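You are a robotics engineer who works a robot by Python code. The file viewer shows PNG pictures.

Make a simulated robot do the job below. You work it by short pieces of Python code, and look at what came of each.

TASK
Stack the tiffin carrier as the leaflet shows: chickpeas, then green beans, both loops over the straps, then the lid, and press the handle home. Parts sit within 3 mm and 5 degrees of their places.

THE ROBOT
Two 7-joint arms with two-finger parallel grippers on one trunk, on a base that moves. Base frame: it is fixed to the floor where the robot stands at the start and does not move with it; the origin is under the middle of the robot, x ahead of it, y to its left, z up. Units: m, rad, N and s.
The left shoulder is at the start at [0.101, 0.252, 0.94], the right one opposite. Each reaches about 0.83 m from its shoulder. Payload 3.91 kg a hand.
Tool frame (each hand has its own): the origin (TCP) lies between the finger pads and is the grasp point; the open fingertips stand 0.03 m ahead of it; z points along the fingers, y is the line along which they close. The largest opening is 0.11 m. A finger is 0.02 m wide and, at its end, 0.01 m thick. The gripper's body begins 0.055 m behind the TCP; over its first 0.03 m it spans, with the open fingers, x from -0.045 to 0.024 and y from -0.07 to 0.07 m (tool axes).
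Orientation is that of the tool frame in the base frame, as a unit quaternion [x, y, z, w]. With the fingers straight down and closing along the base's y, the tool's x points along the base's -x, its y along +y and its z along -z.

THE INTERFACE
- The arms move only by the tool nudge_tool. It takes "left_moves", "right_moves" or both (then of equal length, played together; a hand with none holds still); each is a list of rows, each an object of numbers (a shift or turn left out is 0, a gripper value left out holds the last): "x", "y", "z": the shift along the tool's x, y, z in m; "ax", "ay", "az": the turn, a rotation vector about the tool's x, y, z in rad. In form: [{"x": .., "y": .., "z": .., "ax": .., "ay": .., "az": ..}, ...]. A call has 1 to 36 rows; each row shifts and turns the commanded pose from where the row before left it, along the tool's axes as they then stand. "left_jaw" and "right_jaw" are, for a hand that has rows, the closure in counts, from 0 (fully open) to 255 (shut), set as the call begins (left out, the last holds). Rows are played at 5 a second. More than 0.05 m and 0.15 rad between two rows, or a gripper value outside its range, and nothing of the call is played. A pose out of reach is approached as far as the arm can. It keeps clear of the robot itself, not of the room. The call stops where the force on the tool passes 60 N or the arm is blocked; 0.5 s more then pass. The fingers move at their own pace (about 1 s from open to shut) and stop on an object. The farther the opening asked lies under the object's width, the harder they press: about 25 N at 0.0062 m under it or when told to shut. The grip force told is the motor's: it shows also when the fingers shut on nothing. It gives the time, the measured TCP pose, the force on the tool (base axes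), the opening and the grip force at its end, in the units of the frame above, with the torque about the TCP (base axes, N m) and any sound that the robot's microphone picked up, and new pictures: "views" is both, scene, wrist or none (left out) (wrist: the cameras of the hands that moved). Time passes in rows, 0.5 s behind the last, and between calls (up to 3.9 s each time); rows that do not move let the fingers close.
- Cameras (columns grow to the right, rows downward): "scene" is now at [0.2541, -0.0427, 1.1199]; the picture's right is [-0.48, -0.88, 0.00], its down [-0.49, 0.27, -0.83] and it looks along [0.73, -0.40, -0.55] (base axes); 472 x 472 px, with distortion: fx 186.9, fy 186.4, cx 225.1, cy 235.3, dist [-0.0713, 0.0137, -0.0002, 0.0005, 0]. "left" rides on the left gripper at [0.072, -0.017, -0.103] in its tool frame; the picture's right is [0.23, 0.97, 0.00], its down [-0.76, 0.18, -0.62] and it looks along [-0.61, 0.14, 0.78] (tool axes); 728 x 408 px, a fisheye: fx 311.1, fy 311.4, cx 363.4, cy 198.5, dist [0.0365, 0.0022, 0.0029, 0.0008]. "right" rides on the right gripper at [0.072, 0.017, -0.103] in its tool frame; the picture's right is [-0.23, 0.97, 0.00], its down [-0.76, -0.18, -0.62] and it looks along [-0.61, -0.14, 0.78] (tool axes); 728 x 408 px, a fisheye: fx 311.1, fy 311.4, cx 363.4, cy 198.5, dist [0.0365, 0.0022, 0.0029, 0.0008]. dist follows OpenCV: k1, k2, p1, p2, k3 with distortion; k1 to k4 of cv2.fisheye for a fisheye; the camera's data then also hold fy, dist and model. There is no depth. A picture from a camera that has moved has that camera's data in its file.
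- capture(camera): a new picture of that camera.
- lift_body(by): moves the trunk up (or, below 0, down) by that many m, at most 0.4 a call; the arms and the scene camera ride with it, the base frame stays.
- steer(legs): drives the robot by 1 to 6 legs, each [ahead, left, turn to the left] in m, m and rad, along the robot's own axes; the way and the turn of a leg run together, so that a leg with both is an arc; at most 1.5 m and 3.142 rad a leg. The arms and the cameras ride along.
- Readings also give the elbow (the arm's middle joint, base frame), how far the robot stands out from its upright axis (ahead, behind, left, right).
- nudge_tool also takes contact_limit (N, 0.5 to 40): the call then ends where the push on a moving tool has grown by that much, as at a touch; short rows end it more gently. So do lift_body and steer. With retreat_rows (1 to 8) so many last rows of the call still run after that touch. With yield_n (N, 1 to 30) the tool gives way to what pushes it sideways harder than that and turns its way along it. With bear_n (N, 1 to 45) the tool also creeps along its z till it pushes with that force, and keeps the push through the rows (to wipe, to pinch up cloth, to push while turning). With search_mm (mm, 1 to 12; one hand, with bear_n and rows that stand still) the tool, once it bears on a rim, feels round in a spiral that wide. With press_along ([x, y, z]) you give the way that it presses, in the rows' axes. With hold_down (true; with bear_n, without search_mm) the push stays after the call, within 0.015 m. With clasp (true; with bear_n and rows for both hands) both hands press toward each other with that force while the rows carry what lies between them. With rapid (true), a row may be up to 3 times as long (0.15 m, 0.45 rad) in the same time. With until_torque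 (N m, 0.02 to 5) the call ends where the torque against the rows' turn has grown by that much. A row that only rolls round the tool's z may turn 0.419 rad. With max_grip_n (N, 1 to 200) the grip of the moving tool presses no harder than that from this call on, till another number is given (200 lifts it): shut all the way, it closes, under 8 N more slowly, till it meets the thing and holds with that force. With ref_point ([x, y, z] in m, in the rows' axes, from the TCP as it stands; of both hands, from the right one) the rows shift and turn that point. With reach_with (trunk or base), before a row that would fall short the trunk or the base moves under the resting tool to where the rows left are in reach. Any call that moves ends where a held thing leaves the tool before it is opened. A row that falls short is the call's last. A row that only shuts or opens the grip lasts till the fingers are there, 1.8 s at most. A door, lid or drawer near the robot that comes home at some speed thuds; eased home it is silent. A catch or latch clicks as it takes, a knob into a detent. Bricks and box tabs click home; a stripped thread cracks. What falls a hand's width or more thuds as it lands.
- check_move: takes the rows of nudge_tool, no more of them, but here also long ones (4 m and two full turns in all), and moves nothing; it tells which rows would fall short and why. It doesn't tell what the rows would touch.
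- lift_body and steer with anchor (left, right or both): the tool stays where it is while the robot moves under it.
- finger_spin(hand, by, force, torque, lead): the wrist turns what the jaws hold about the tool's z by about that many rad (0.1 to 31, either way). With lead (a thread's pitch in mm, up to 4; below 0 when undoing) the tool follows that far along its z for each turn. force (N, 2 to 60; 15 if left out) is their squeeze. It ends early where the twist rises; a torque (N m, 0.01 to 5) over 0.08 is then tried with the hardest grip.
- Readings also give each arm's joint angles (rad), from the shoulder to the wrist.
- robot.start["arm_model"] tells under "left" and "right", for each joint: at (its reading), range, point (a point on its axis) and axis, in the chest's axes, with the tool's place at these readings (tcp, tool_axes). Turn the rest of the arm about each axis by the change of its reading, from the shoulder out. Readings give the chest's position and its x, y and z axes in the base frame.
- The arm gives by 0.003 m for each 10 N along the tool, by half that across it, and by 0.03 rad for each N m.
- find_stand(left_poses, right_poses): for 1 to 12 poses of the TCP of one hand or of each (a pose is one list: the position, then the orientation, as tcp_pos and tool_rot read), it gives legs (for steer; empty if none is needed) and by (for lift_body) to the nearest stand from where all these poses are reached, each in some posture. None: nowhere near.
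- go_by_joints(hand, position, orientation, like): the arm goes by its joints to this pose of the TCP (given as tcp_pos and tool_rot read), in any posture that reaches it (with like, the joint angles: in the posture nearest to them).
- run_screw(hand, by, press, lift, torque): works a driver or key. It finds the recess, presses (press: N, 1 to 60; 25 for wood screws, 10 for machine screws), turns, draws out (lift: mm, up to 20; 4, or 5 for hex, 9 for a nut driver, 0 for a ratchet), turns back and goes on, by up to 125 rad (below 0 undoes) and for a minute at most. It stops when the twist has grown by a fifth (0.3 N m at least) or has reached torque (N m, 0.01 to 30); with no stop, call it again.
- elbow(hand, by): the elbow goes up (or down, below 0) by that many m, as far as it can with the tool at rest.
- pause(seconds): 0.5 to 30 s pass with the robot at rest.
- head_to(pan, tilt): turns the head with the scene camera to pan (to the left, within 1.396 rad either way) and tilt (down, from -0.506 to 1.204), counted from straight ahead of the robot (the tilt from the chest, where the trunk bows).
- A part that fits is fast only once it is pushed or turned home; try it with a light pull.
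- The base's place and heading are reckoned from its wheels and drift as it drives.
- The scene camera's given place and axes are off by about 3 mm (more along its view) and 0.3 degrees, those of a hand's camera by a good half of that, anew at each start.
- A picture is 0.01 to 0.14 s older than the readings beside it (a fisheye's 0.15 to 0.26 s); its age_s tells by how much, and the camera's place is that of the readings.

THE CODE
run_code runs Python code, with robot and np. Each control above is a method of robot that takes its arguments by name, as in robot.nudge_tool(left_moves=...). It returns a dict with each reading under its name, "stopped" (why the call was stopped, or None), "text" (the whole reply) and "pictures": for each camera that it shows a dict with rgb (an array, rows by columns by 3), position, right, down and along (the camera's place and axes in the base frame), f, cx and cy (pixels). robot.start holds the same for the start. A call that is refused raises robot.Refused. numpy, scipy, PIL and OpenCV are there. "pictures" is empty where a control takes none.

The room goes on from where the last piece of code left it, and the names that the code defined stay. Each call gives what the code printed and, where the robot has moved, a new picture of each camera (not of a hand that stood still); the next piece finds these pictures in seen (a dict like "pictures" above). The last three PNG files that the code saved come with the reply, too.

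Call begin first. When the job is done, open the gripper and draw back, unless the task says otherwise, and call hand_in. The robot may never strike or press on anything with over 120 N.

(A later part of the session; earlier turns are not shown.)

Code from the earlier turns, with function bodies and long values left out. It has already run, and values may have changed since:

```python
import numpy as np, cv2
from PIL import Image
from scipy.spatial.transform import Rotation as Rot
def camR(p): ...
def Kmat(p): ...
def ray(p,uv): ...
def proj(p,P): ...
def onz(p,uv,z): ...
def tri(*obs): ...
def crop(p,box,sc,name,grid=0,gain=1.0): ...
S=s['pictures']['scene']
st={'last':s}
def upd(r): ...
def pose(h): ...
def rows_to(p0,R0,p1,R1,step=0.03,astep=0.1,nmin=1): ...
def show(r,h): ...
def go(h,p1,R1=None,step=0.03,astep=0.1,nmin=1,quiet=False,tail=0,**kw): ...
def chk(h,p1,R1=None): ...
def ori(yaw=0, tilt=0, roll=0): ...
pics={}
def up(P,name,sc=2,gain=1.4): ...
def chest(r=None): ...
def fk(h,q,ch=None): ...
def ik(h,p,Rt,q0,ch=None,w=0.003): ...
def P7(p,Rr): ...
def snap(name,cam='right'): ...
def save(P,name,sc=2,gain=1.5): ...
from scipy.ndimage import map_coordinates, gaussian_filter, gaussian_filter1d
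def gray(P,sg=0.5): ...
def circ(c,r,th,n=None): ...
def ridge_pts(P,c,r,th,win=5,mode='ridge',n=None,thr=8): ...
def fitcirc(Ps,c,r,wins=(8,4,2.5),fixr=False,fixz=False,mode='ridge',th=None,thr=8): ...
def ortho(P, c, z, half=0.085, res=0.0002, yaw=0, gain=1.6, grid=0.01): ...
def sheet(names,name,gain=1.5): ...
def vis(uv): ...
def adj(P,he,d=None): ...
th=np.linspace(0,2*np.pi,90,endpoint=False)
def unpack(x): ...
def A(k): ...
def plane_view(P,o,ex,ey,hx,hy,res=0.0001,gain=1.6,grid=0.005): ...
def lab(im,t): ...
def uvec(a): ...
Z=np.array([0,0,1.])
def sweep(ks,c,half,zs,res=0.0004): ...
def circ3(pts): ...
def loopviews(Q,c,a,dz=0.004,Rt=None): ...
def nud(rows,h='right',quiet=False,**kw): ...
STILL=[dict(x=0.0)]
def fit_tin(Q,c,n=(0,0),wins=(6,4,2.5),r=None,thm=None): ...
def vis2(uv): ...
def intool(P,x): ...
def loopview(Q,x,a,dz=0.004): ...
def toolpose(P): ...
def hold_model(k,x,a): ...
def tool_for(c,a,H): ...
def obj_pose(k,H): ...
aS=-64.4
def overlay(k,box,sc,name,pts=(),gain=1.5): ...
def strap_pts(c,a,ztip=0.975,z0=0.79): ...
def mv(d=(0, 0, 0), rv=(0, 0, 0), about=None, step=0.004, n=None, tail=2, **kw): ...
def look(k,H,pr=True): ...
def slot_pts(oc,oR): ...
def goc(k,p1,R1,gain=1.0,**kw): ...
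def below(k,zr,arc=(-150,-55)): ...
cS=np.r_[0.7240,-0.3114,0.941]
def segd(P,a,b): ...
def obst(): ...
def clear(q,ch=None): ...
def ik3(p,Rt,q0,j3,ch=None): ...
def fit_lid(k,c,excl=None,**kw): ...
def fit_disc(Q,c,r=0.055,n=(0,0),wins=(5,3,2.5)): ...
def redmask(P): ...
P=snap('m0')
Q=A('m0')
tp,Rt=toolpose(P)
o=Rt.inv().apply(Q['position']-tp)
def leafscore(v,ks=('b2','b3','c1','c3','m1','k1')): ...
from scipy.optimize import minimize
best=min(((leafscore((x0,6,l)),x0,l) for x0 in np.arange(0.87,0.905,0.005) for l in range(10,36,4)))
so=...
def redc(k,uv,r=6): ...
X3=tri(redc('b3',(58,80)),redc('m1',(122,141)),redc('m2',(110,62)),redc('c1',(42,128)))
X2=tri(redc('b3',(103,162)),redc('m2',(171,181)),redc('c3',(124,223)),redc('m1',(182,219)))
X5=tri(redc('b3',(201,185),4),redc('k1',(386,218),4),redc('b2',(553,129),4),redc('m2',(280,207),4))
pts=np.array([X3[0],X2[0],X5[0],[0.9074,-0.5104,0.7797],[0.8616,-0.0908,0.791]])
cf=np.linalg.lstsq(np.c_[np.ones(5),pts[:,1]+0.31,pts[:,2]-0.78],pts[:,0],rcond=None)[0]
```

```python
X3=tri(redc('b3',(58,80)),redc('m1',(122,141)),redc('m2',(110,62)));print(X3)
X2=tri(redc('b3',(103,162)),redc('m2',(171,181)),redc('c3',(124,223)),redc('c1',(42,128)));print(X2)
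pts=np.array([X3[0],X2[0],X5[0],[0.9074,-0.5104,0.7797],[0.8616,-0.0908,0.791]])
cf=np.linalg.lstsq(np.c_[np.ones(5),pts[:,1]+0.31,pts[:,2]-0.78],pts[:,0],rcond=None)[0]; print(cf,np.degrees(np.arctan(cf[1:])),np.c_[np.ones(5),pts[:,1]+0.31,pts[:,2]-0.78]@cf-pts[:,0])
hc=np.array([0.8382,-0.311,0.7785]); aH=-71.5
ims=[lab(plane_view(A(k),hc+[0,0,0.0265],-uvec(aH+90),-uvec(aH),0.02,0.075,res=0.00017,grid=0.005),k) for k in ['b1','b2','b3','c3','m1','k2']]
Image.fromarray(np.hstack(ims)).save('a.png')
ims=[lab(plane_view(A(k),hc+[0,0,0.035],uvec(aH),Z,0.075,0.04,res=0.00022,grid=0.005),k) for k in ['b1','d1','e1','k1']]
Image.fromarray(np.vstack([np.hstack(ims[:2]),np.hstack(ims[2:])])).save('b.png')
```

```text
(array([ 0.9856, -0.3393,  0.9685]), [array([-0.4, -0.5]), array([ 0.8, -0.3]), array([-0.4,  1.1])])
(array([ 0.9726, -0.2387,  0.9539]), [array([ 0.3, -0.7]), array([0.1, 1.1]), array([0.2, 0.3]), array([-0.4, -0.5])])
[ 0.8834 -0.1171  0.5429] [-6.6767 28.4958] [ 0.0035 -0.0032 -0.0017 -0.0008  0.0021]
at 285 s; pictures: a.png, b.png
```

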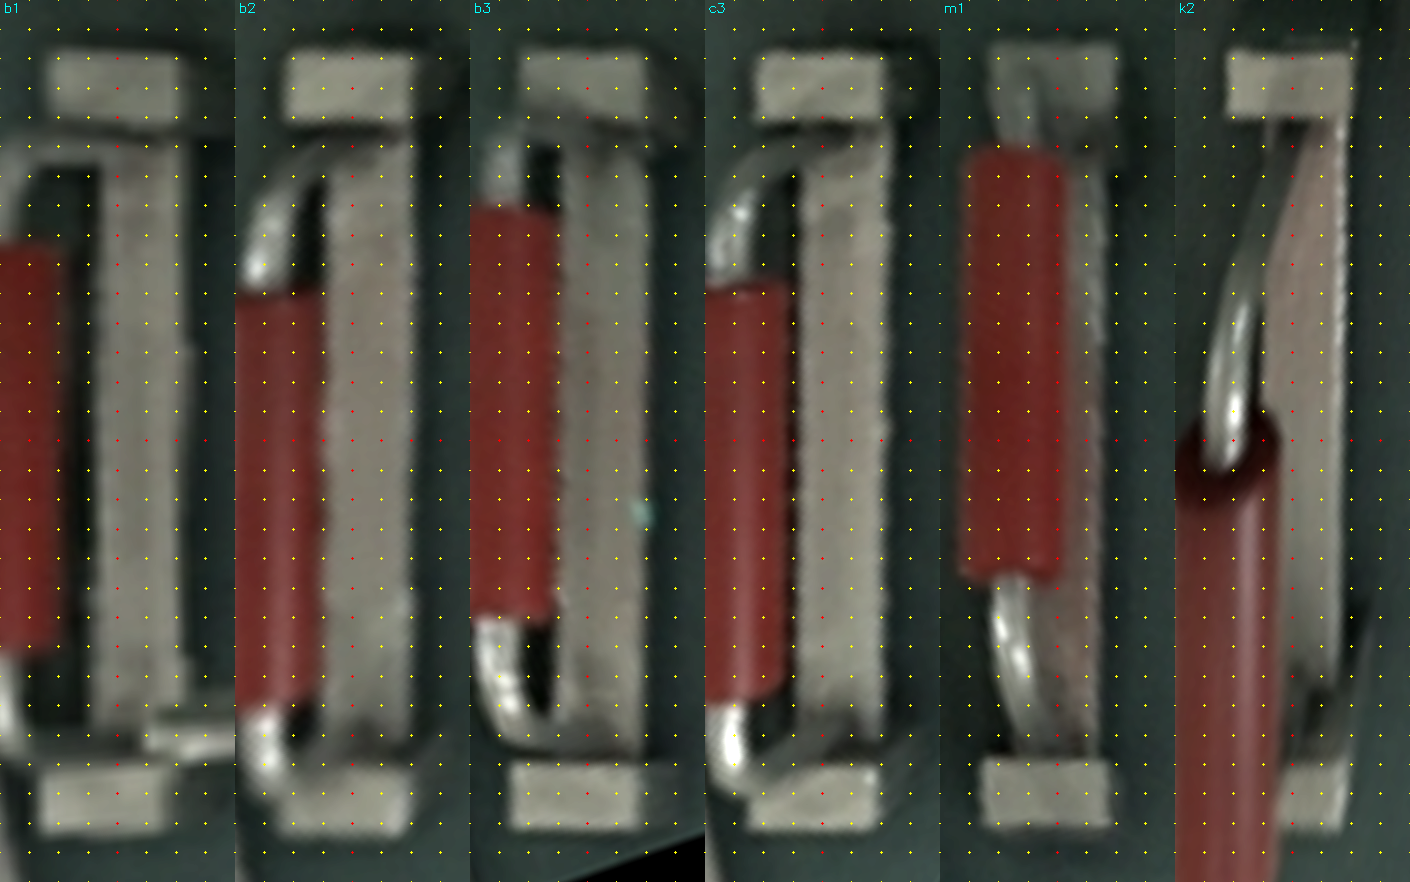

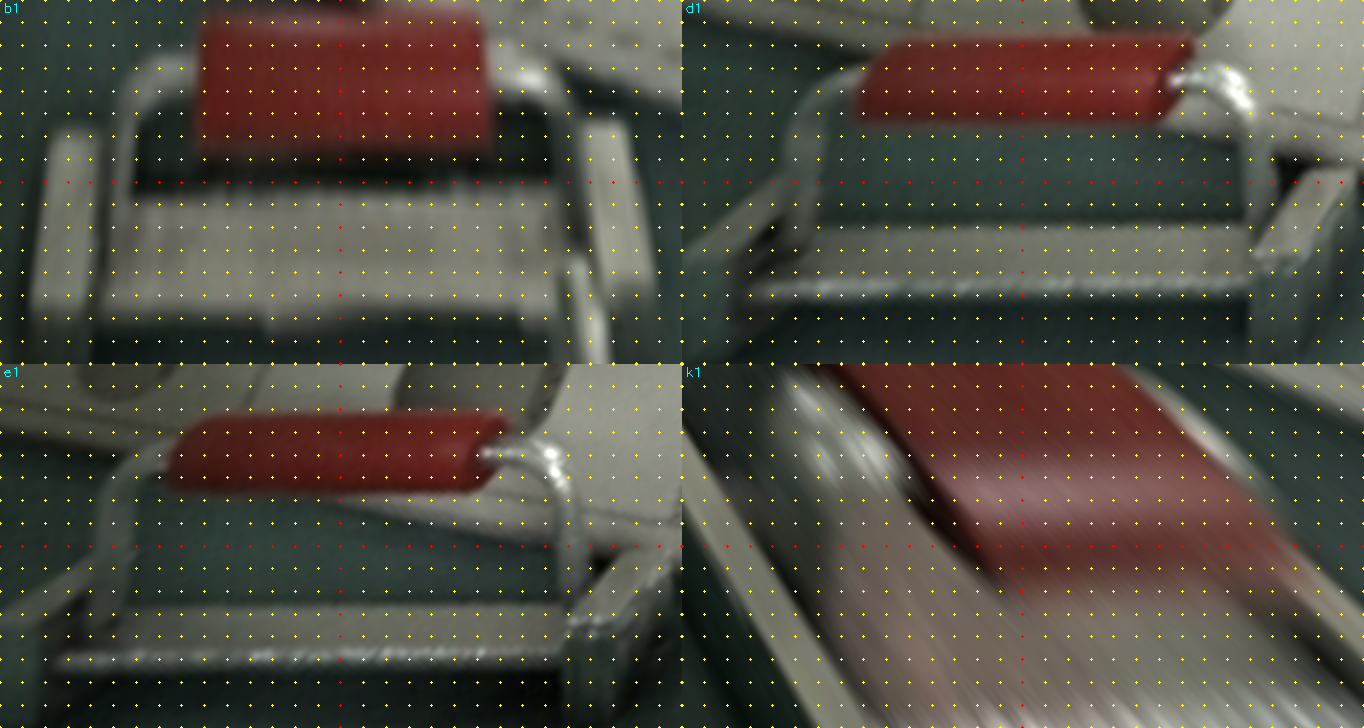

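```python
hc=np.array([0.8390,-0.3107,0.7785]); aH=-71.0
def hgrasp(hc,aH,tilt=15,d=0.012):
    Rg=Rot.from_rotvec(-np.radians(tilt)*uvec(aH))*ori(aH+180)
    g=hc+[0,0,0.057]
    return g-Rg.apply([0,0,d]),Rg
pg,Rg=hgrasp(hc,aH); print(pg,Rg.as_matrix()[:,2])
cp,cR=chest(); q=np.array(st['last']['right_joint angles'])
for dx,dy in ((0,0),(0.04,0),(0.07,0),(0.07,-0.08),(0.07,-0.15),(0.1,-0.15)):
    ch=(cp+[dx,dy,0],cR)
    for j3 in (-1.6,-2.0,-2.3):
        qq,e=ik3(pg,Rg,q,j3,ch); print(dx,dy,j3,qq.round(2),round(e,4),clear(qq,ch))
def body_clear(p,Rg,hw=0.058):
    g=np.array([[x,y,z] for x in np.linspace(-0.024,0.024,9) for y in np.linspace(-hw,hw,15) for z in np.linspace(-0.055,-0.125,15)])
    X=p+Rg.apply(g); m=X[:,2]<0.948
    dst=(np.hypot(X[m,0]-cS[0],X[m,1]-cS[1])-0.055).min() if m.any() else 9
    m=X[:,2]<0.978; sp=cS[:2]+0.0606*uvec(aS)[:2]
    dsp=(np.hypot(X[m,0]-sp[0],X[m,1]-sp[1])-0.007).min() if m.any() else 9
    dl=(cf[0]+cf[1]*(X[:,1]+0.31)+cf[2]*(X[:,2]-0.78)-X[:,0]).min()*0.87
    return np.round([dst,dsp,dl],4)
for t in (0,10,15,18):
    p_,R_=hgrasp(hc,aH,t); print(t,body_clear(p_,R_))
```

```text
[ 0.8419 -0.3097  0.8471] [-0.2447 -0.0843 -0.9659]
0 0 -1.6 [ 1.87 -0.05 -1.6   0.19  1.54 -1.65 -1.66] 0.0083 (np.float64(0.089), array([ 0.578, -0.338,  1.084]))
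0 0 -2.0 [ 1.9  -0.05 -2.    0.19  1.94 -1.61 -1.67] 0.0083 (np.float64(0.094), array([ 0.578, -0.338,  1.084]))
0 0 -2.3 [ 1.92 -0.07 -2.3   0.19  2.24 -1.59 -1.68] 0.0083 (np.float64(0.098), array([ 0.578, -0.338,  1.084]))
0.04 0 -1.6 [ 1.86  0.23 -1.6   0.79  1.56 -1.66 -1.34] 0.0 (np.float64(0.081), array([ 0.617, -0.432,  1.083]))
0.04 0 -2.0 [ 2.01  0.2  -2.    0.79  1.92 -1.51 -1.36] 0.0 (np.float64(0.102), array([ 0.623, -0.423,  1.119]))
0.04 0 -2.3 [ 2.1   0.14 -2.3   0.79  2.21 -1.4  -1.42] 0.0 (np.float64(0.116), array([ 0.625, -0.408,  1.144]))
0.07 0 -1.6 [ 1.86  0.35 -1.6   1.05  1.57 -1.65 -1.19] 0.0 (np.float64(0.086), array([ 0.64 , -0.469,  1.082]))
0.07 0 -2.0 [ 2.05  0.31 -2.    1.05  1.9  -1.46 -1.23] 0.0 (np.float64(0.111), array([ 0.647, -0.458,  1.132]))
0.07 0 -2.3 [ 2.17  0.23 -2.3   1.05  2.17 -1.32 -1.3 ] 0.0 (np.float64(0.125), array([ 0.651, -0.436,  1.166]))
0.07 -0.08 -1.6 [ 1.85  0.15 -1.6   0.9   1.58 -1.66 -1.14] 0.0 (np.float64(0.089), array([ 0.65 , -0.483,  1.08 ]))
0.07 -0.08 -2.0 [ 2.02  0.11 -2.    0.9   1.95 -1.47 -1.17] 0.0 (np.float64(0.11), array([ 0.655, -0.472,  1.125]))
0.07 -0.08 -2.3 [ 2.14  0.04 -2.3   0.9   2.25 -1.35 -1.25] 0.0 (np.float64(0.123), array([ 0.655, -0.453,  1.155]))
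0.07 -0.15 -1.6 [ 1.85 -0.08 -1.6   0.65  1.58 -1.66 -1.16] 0.0 (np.float64(0.087), array([ 0.645, -0.477,  1.08 ]))
0.07 -0.15 -2.0 [ 1.98 -0.11 -2.    0.65  1.98 -1.52 -1.19] 0.0 (np.float64(0.104), array([ 0.648, -0.47 ,  1.111]))
0.07 -0.15 -2.3 [ 2.07 -0.16 -2.3   0.65  2.3  -1.43 -1.25] 0.0 (np.float64(0.114), array([ 0.646, -0.457,  1.131]))
0.1 -0.15 -1.6 [ 1.85  0.04 -1.6   0.93  1.58 -1.65 -0.99] 0.0 (np.float64(0.099), array([ 0.679, -0.516,  1.077]))
0.1 -0.15 -2.0 [ 2.03 -0.01 -2.    0.93  1.97 -1.45 -1.04] 0.0 (np.float64(0.118), array([ 0.684, -0.504,  1.127]))
0.1 -0.15 -2.3 [ 2.15 -0.09 -2.3   0.93  2.29 -1.32 -1.12] 0.0 (np.float64(0.129), array([ 0.681, -0.482,  1.159]))
0 [-0.0025  0.037   0.0424]
10 [0.0098 0.0495 0.028 ]
15 [0.0164 0.0563 0.0211]
18 [0.0206 0.0605 0.0171]
at 285 s; pictures: none, as the robot has not moved
```

```python
go('right',[0.70,-0.36,1.09],ori(108),tail=1,quiet=True)
r=upd(robot.steer(legs=[[0.065,0.0,0.0]])); print(r['stopped'],r['robot x, y, heading'],r['left_force'],r['left_elbow'],r['left_tcp_pos'],r['chest position'])
go('right',[0.775,-0.38,1.06],ori(108),tail=1); snap('n1')
go('right',[0.80,-0.36,1.05],ori(140),tail=1); snap('n2')
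def disc_all(k,c,r=0.055):
    t=th[vis(proj(A(k),circ(c,r,th)))]
    return fitcirc([A(k)],c,r,wins=(9,5,2.5),mode='out',fixr=True,th=t,thr=5)
for k in ('m1','m2','n1','n2'): disc_all(k,np.r_[cS[:2],0.9437])
def handle_pts(oc,oR):
    out=[]
    for sg in (1,-1):
        for t in np.linspace(-1,1,9):
            for e in (-1,1):
                out.append([sg*0.0606+e*0.00575,t*0.01075,0.0265]); 
                if abs(t*4%2)<1e-6: out.append([sg*0.0606+t*0.00575,e*0.01075,0.0265])
        for zz in np.linspace(0,0.0265,8):
            for e in (-1,1):
                for f_ in (-1,1): out.append([sg*0.0606+e*0.00575,f_*0.01075,zz])
        for a_ in np.linspace(0,2*np.pi,16): out.append([sg*0.032,0.0075*np.cos(a_),0.057+0.0075*np.sin(a_)])
    return oc+oR.apply(np.array(out))
RH=Rot.from_euler('z',aH,degrees=True)
ims=[overlay(k,(200,0,560,260),2,None,[(handle_pts(hc,RH),(0,255,255)),(circ(np.r_[cS[:2],0.9437],0.055,th),(255,255,0))]) for k in ('n1','n2')]
Image.fromarray(np.hstack(ims)).save('a.png')
```

```text
None [0.2512, -0.1321, 0.012] [0.1, -0.2, -0.1] [0.4056, 0.4138, 1.0058] [0.4181, 0.2258, 0.5702] [0.2973, -0.1315, 1.1447]
t 289.1 stop None right [ 0.774  -0.3809  1.0619] z [ 0.002 -0.001 -1.   ] y [-0.952 -0.306 -0.001] F [0.1, 0.6, 0.8] M [-0.02, 0.03, 0.03] w 0.1098 0.2 J [2.501, 0.775, -1.874, 1.679, 1.894, -1.566, -1.025]
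    right joints allow a turn about the tool's z of [4.189, -1.92]
t 291.6 stop None right [ 0.8003 -0.3604  1.0493] z [-0.001 -0.002 -1.   ] y [-0.64  -0.769  0.002] F [-0.7, 0.1, 0.1] M [-0.03, 0.03, -0.01] w 0.1098 0.0 J [2.435, 0.688, -1.827, 1.567, 1.869, -1.573, -1.6]
    right joints allow a turn about the tool's z of [4.712, -1.396]
circle [ 0.7254 -0.3117  0.9464  0.055 ] n [58] med res mm 0.15
circle [ 0.7253 -0.3121  0.9439  0.055 ] n [61] med res mm 0.1
circle [ 0.7258 -0.3121  0.944   0.055 ] n [81] med res mm 0.13
circle [ 0.7265 -0.3119  0.9456  0.055 ] n [76] med res mm 0.19
at 293 s; pictures: scene, right, left, a.png
```

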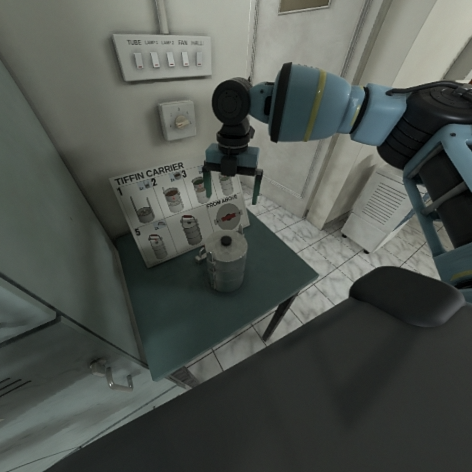

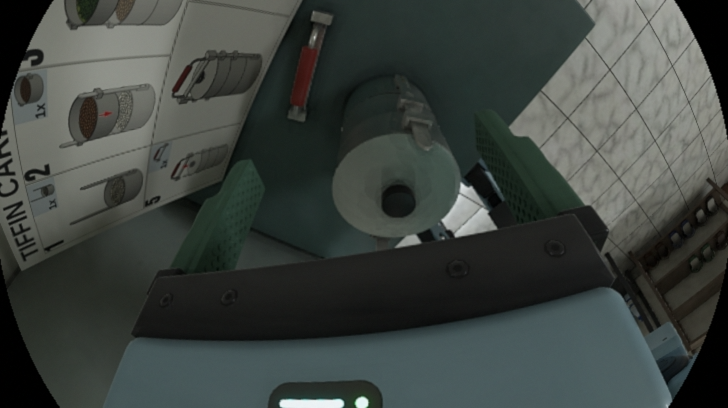

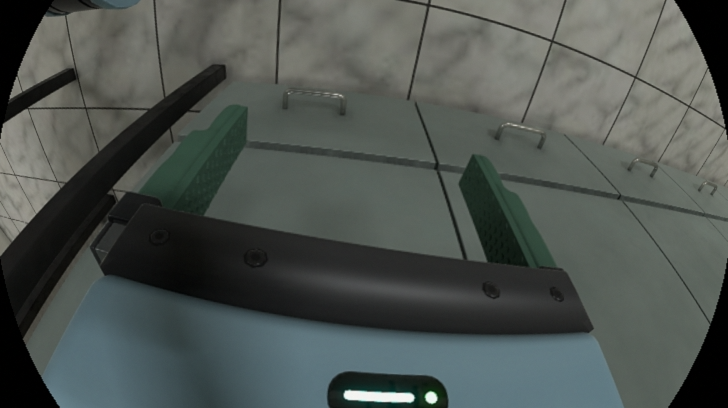

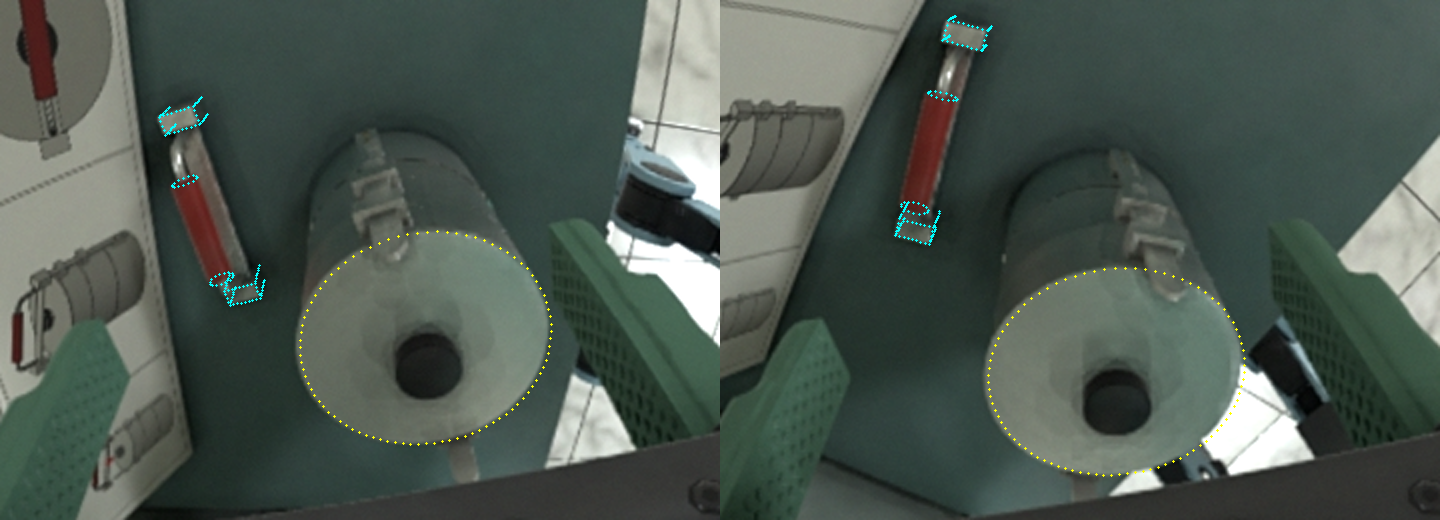

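```python
S3=snap('s3','scene')
print('wall knob',tri((S,(186,105)),(S3,(182,122)),(pics['s1'],(176,119))))
cS=np.r_[0.7252,-0.3117,0.9437]
pg,Rg=hgrasp(hc,aH,15,0.012)
chk('right',pg+[0,0,0.17],Rg)
go('right',pg+[0,0,0.19],Rg,step=0.015,astep=0.07,tail=1,right_jaw=175)
r=upd(robot.elbow(hand='right',by=0.05)); print(r['right_joint angles'],clear(r['right_joint angles']))
snap('n3')
r=goc('n3',pg+[0,0,0.085],Rg,step=0.012,contact_limit=4,tail=0); print(clear(r['right_joint angles']))
P=snap('n4')
overlay('n4',(100,0,660,300),2.5,'a.png',[(handle_pts(hc,RH),(0,255,255))])
S2=snap('s2','scene'); crop(S2,(130,120,310,300),5,'b.png',gain=1.5)
```

```text
wall knob (array([ 1.062 , -0.3192,  1.1527]), [array([0.4, 0.1]), array([-0.4,  0.1]), array([-0.1, -0.3])])
every row is in reach
t 295.8 stop None right [ 0.843  -0.3092  1.0361] z [-0.246 -0.083 -0.966] y [-0.911 -0.321  0.26 ] F [0.5, 0.2, 0.1] M [0.0, 0.0, 0.02] w 0.035 0.0 J [2.351, 0.321, -1.915, 1.042, 2.032, -1.763, -1.237]
    right joints allow a turn about the tool's z of [4.363, -1.745]
[2.531, 0.213, -2.337, 1.04, 2.386, -1.588, -1.37] (np.float64(0.274), array([ 0.617, -0.432,  1.271]))
t 302.7 stop None right [ 0.8422 -0.3101  0.9322] z [-0.244 -0.081 -0.966] y [-0.915 -0.31   0.257] F [0.1, 0.7, -0.1] M [0.0, 0.0, 0.01] w 0.035 0.1 J [2.313, 0.284, -2.18, 1.087, 2.15, -1.494, -1.271]
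    right joints allow a turn about the tool's z of [4.363, -1.745]
(np.float64(0.182), array([ 0.636, -0.452,  1.199]))
at 305 s; pictures: scene, right, a.png, b.png
```

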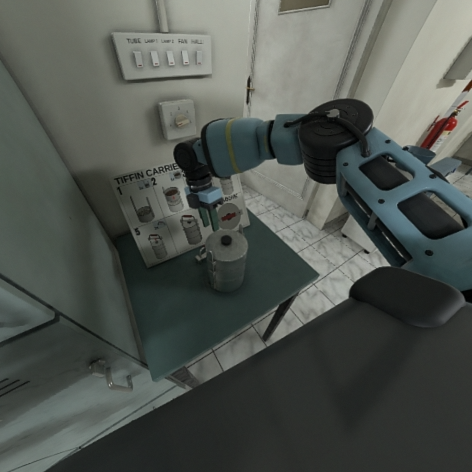

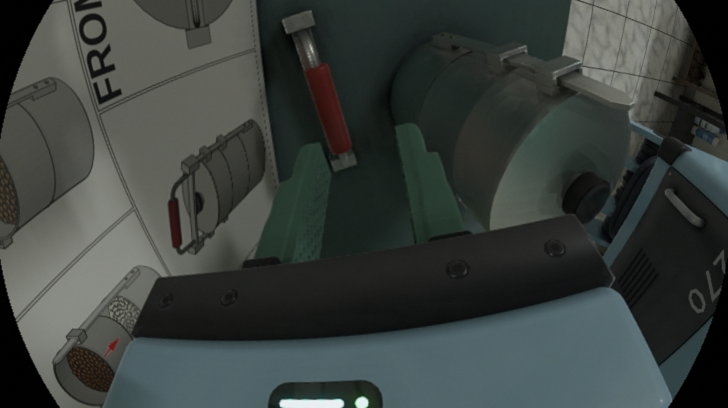

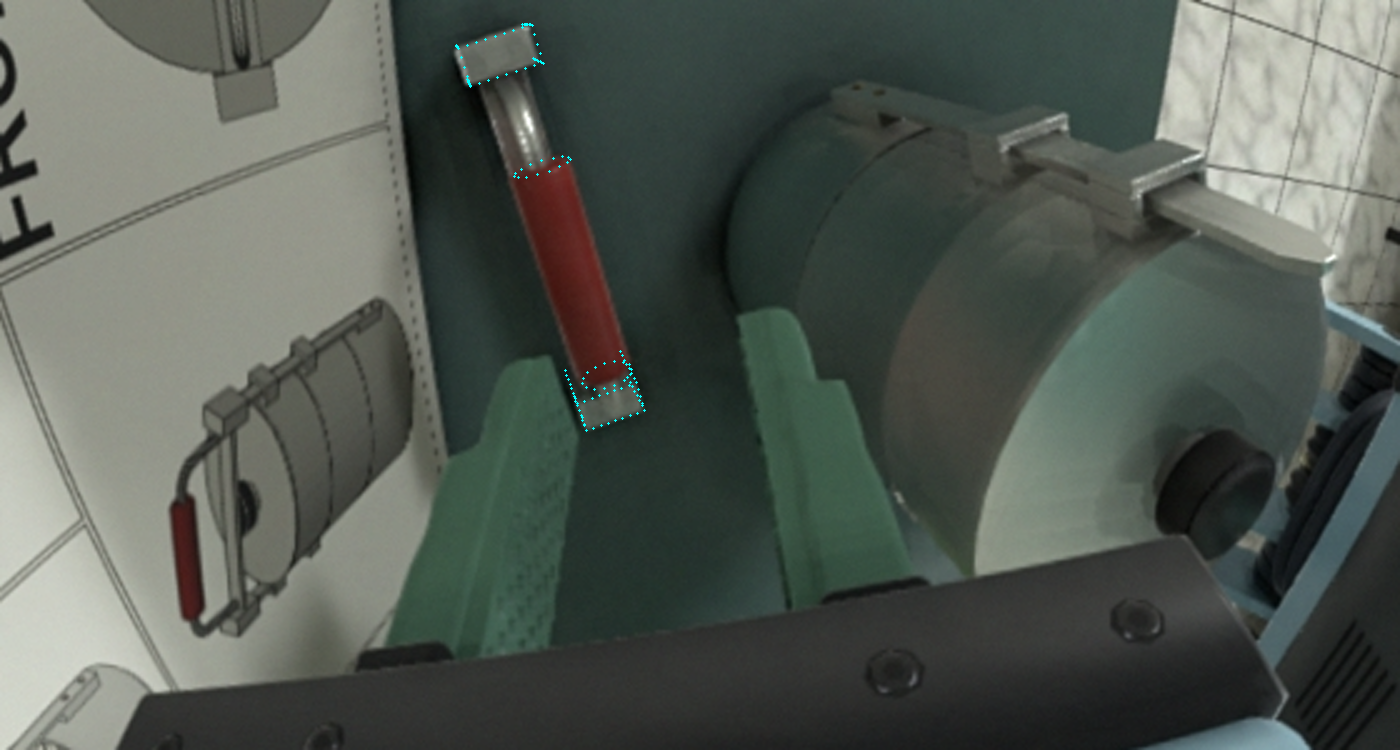

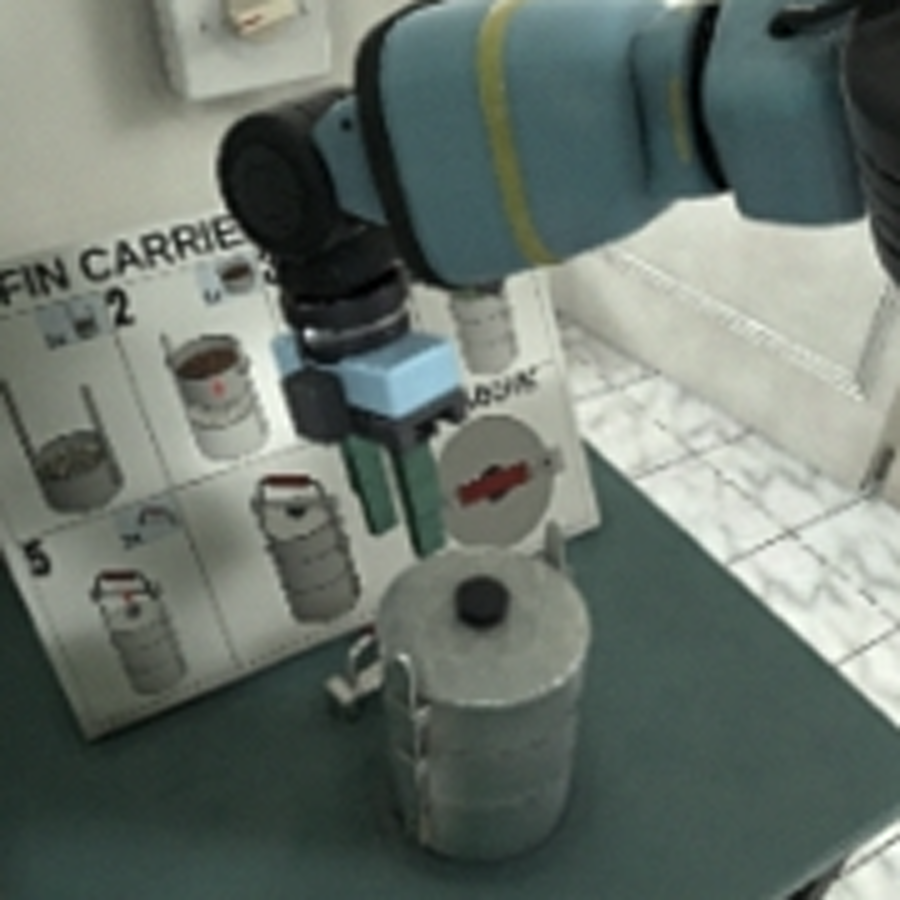

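```python
pre=pg-Rg.apply([0,0,0.035])
r=goc('n4',pre,Rg,step=0.012,contact_limit=3,tail=0); print(clear(r['right_joint angles']))
r=upd(robot.elbow(hand='right',by=0.025)); print(r['right_joint angles'],clear(r['right_joint angles']))
P=snap('n5'); tp,Rt=toolpose(P); print('grip in tool',Rt.inv().apply(hc+[0,0,0.057]-tp),(Rt.inv()*Rg).as_rotvec())
overlay('n5',(220,0,460,240),4,'a.png',[(handle_pts(hc,RH),(0,255,255))])
S2=snap('s2','scene'); crop(S2,(130,120,310,300),5,'b.png',gain=1.5)
```

```text
t 307.2 stop None right [ 0.8515 -0.3074  0.8793] z [-0.243 -0.087 -0.966] y [-0.915 -0.311  0.258] F [0.2, -0.3, -0.1] M [0.01, 0.0, -0.01] w 0.035 0.1 J [2.173, 0.262, -2.108, 0.998, 2.04, -1.475, -1.276]
    right joints allow a turn about the tool's z of [4.363, -1.745]
(np.float64(0.139), array([ 0.644, -0.443,  1.155]))
[2.257, 0.195, -2.34, 0.998, 2.257, -1.375, -1.34] (np.float64(0.151), array([ 0.645, -0.426,  1.181]))
grip in tool [-0.0009 -0.0002  0.0467] [-0.0022 -0.0004 -0.0051]
at 310 s; pictures: scene, right, a.png, b.png
```

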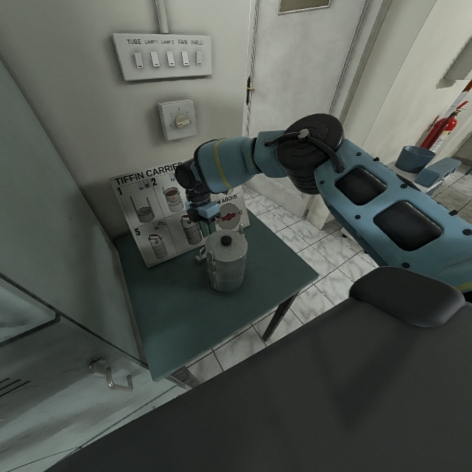

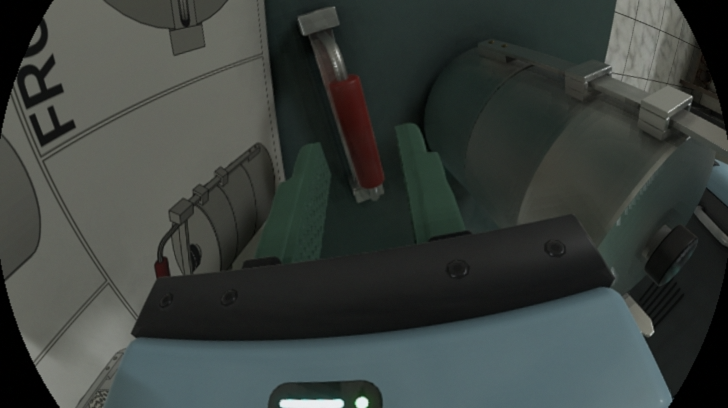

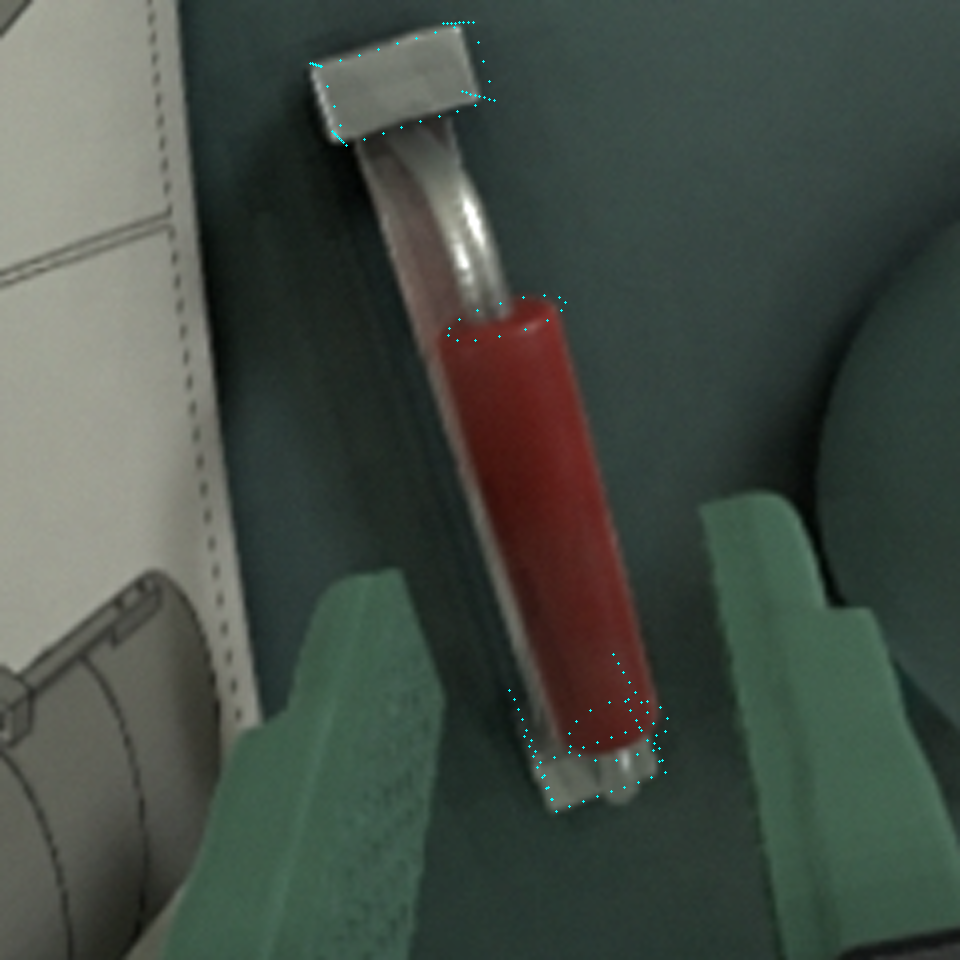

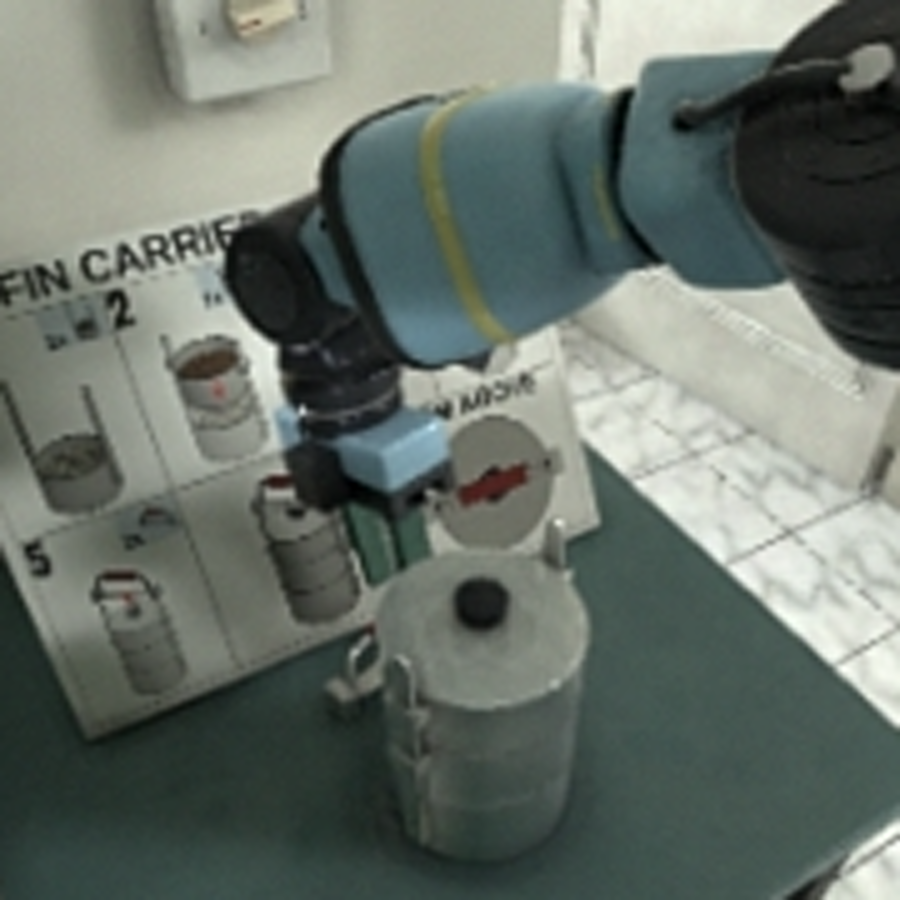

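```python
r=goc('n5',pg+Rg.apply([0,-0.0008,0]),Rg,step=0.007,contact_limit=3,tail=0); print(clear(r['right_joint angles']))
P=snap('n6'); tp,Rt=toolpose(P); print('grip in tool',Rt.inv().apply(hc+[0,0,0.057]-tp),(Rt.inv()*Rg).as_rotvec())
overlay('n6',(220,0,460,240),4,'a.png',[(handle_pts(hc,RH),(0,255,255))])
S2=snap('s2','scene'); crop(S2,(130,120,310,300),5,'b.png',gain=1.5)
```

```text
t 312.3 stop None right [ 0.8437 -0.3085  0.8481] z [-0.243 -0.09  -0.966] y [-0.912 -0.318  0.259] F [-0.4, -0.2, 0.4] M [0.0, 0.0, -0.01] w 0.035 0.1 J [2.169, 0.234, -2.246, 1.018, 2.128, -1.361, -1.302]
    right joints allow a turn about the tool's z of [4.363, -1.745]
(np.float64(0.12), array([ 0.646, -0.437,  1.155]))
grip in tool [0.0006 0.0012 0.0131] [-0.0003 -0.0052  0.003 ]
at 314 s; pictures: scene, right, a.png, b.png
```

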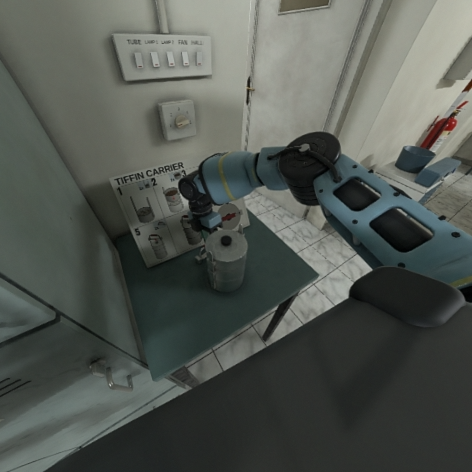

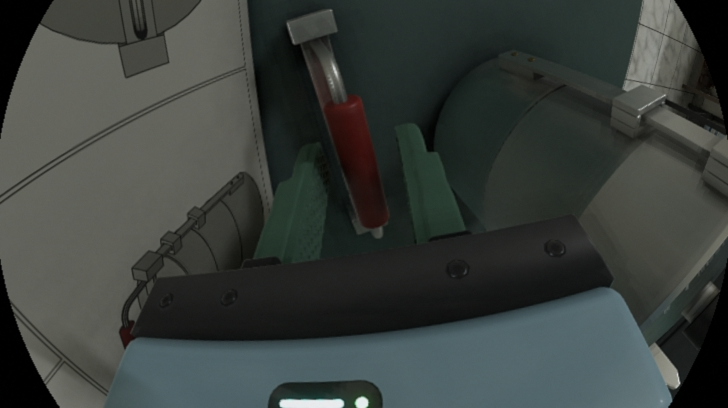

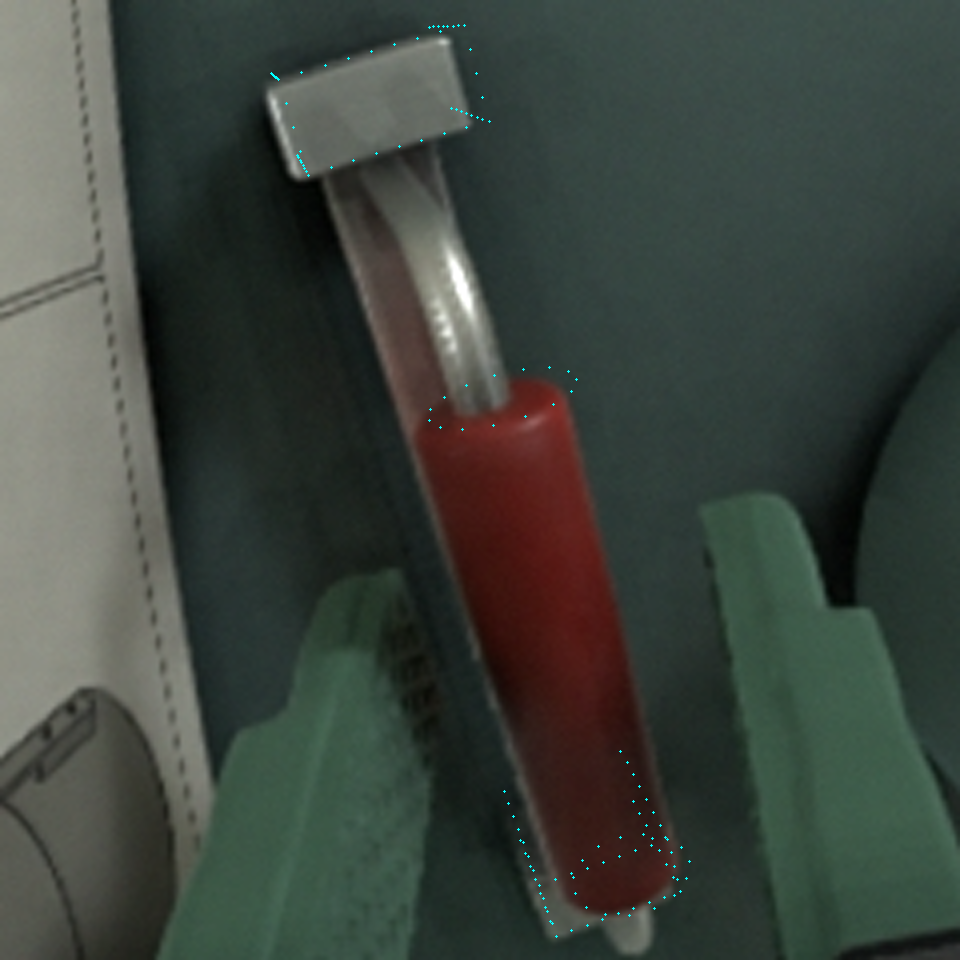

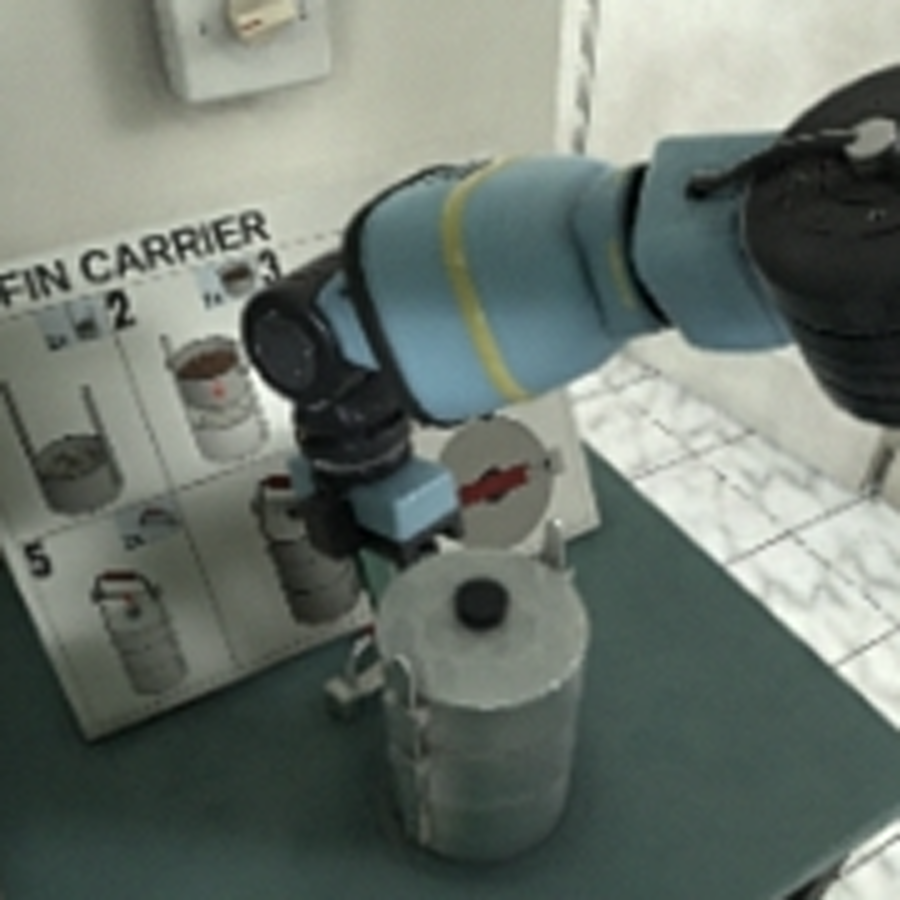

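```python
r=nud(STILL*5,right_jaw=255)
P=snap('o1')
r=mv([0,0,0.05],step=0.01,contact_limit=5,tail=0); print(clear(r['right_joint angles']))
r=mv([0,0,0.16],step=0.016,tail=2)
P=snap('o2')
ims=[overlay(k,(250,0,430,250),2.6,None,[]) for k in ('n6','o1','o2')]
Image.fromarray(np.hstack(ims)).save('a.png')
S2=snap('s2','scene'); crop(S2,(130,120,310,300),5,'b.png',gain=1.5)
```

```text
t 315.9 stop None right [ 0.8438 -0.3086  0.8481] z [-0.244 -0.09  -0.966] y [-0.912 -0.317  0.26 ] F [-0.6, 0.3, 0.6] M [-0.01, 0.06, 0.01] w 0.015 24.9 J [2.169, 0.234, -2.246, 1.018, 2.129, -1.363, -1.302]
    left_mean force [-0.02, -0.23, 0.14]
    right_mean force [-0.15, 0.29, 0.24]
    right joints allow a turn about the tool's z of [4.363, -1.745]
t 319.4 stop None right [ 0.8436 -0.3087  0.8962] z [-0.243 -0.088 -0.966] y [-0.912 -0.318  0.258] F [0.4, 0.1, -1.0] M [0.0, 0.02, 0.01] w 0.015 24.9 J [2.248, 0.284, -2.147, 1.08, 2.086, -1.468, -1.257]
    right joints allow a turn about the tool's z of [4.363, -1.745]
(np.float64(0.154), array([ 0.642, -0.45 ,  1.174]))
t 321.9 stop None right [ 0.8436 -0.308   1.0567] z [-0.243 -0.09  -0.966] y [-0.912 -0.318  0.259] F [0.0, -0.1, -0.5] M [0.02, 0.0, -0.01] w 0.015 25.2 J [2.454, 0.276, -2.061, 1.004, 2.169, -1.745, -1.29]
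    left_mean force [-0.15, -0.01, 0.21]
    right_mean force [-0.56, -0.42, -0.03]
    right joints allow a turn about the tool's z of [4.363, -1.745]
at 324 s; pictures: scene, right, a.png, b.png
```

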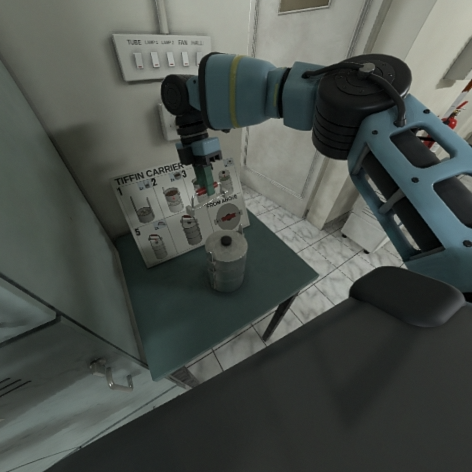

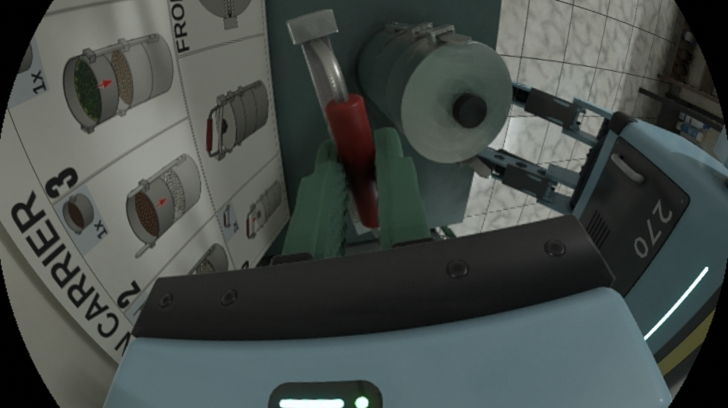

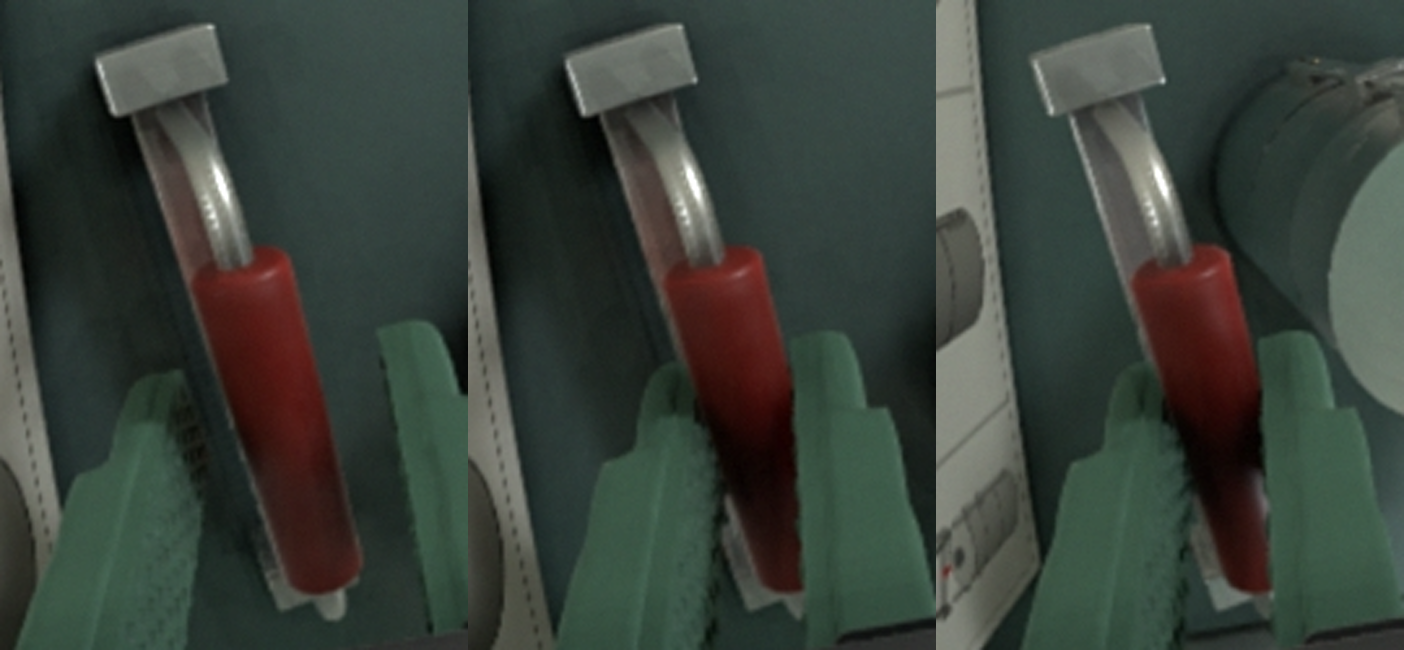

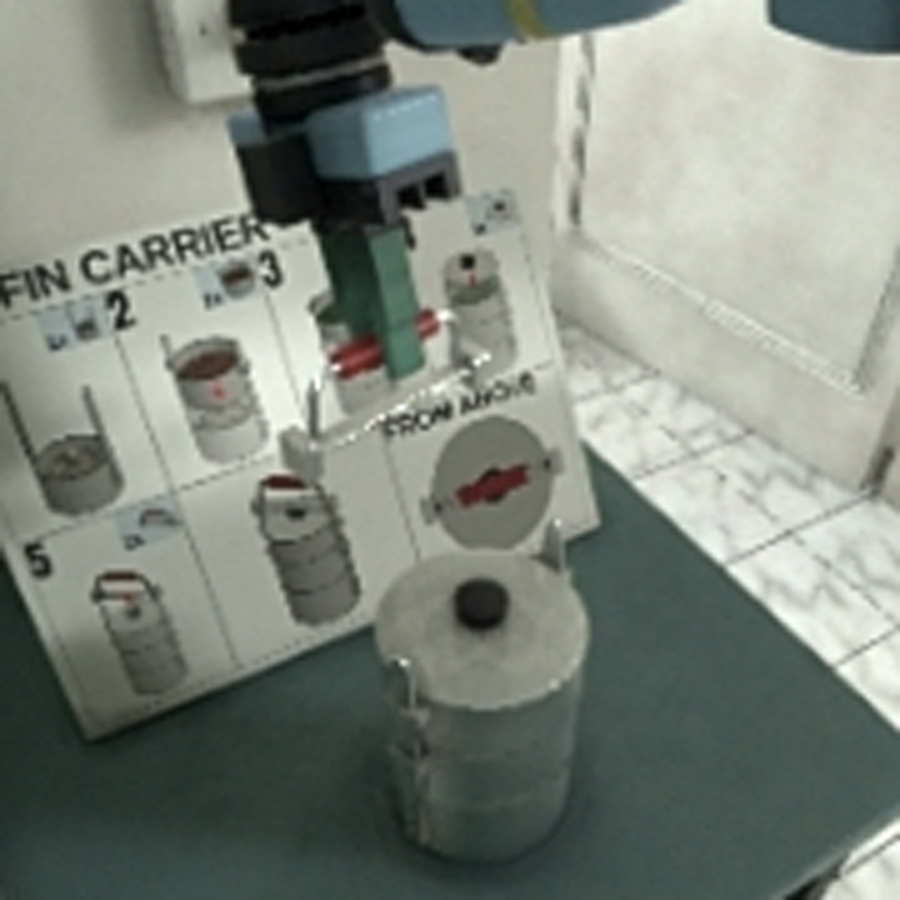

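```python
tp,Rt=toolpose(pics['o1']); H=(Rt.inv().apply(hc-tp),Rt.inv()*RH)
def sockview(k,H,sg=1,res=0.00007):
    oc,oR=obj_pose(k,H); ex,ey=oR.apply([1,0,0]),oR.apply([0,1,0])
    return lab(plane_view(A(k),oc+oR.apply([sg*0.0606,0,0.0265]),-ey,ex,0.016,0.012,res=res,grid=0.002),k)
Image.fromarray(np.vstack([np.hstack([sockview(k,H,sg) for k in ('o1','o2')]) for sg in (1,-1)])).save('a.png')
cc=disc_all('o2',cS)
overlay('o2',(380,0,540,190),5,'b.png',[(strap_pts(cc,aS,z0=0.945,ztip=0.974),(255,0,0)),(circ(cc[:3],0.055,th),(255,255,0))])
```

```text
circle [ 0.7266 -0.3107  0.9438  0.055 ] n [63] med res mm 0.12
at 324 s; pictures: a.png, b.png
```

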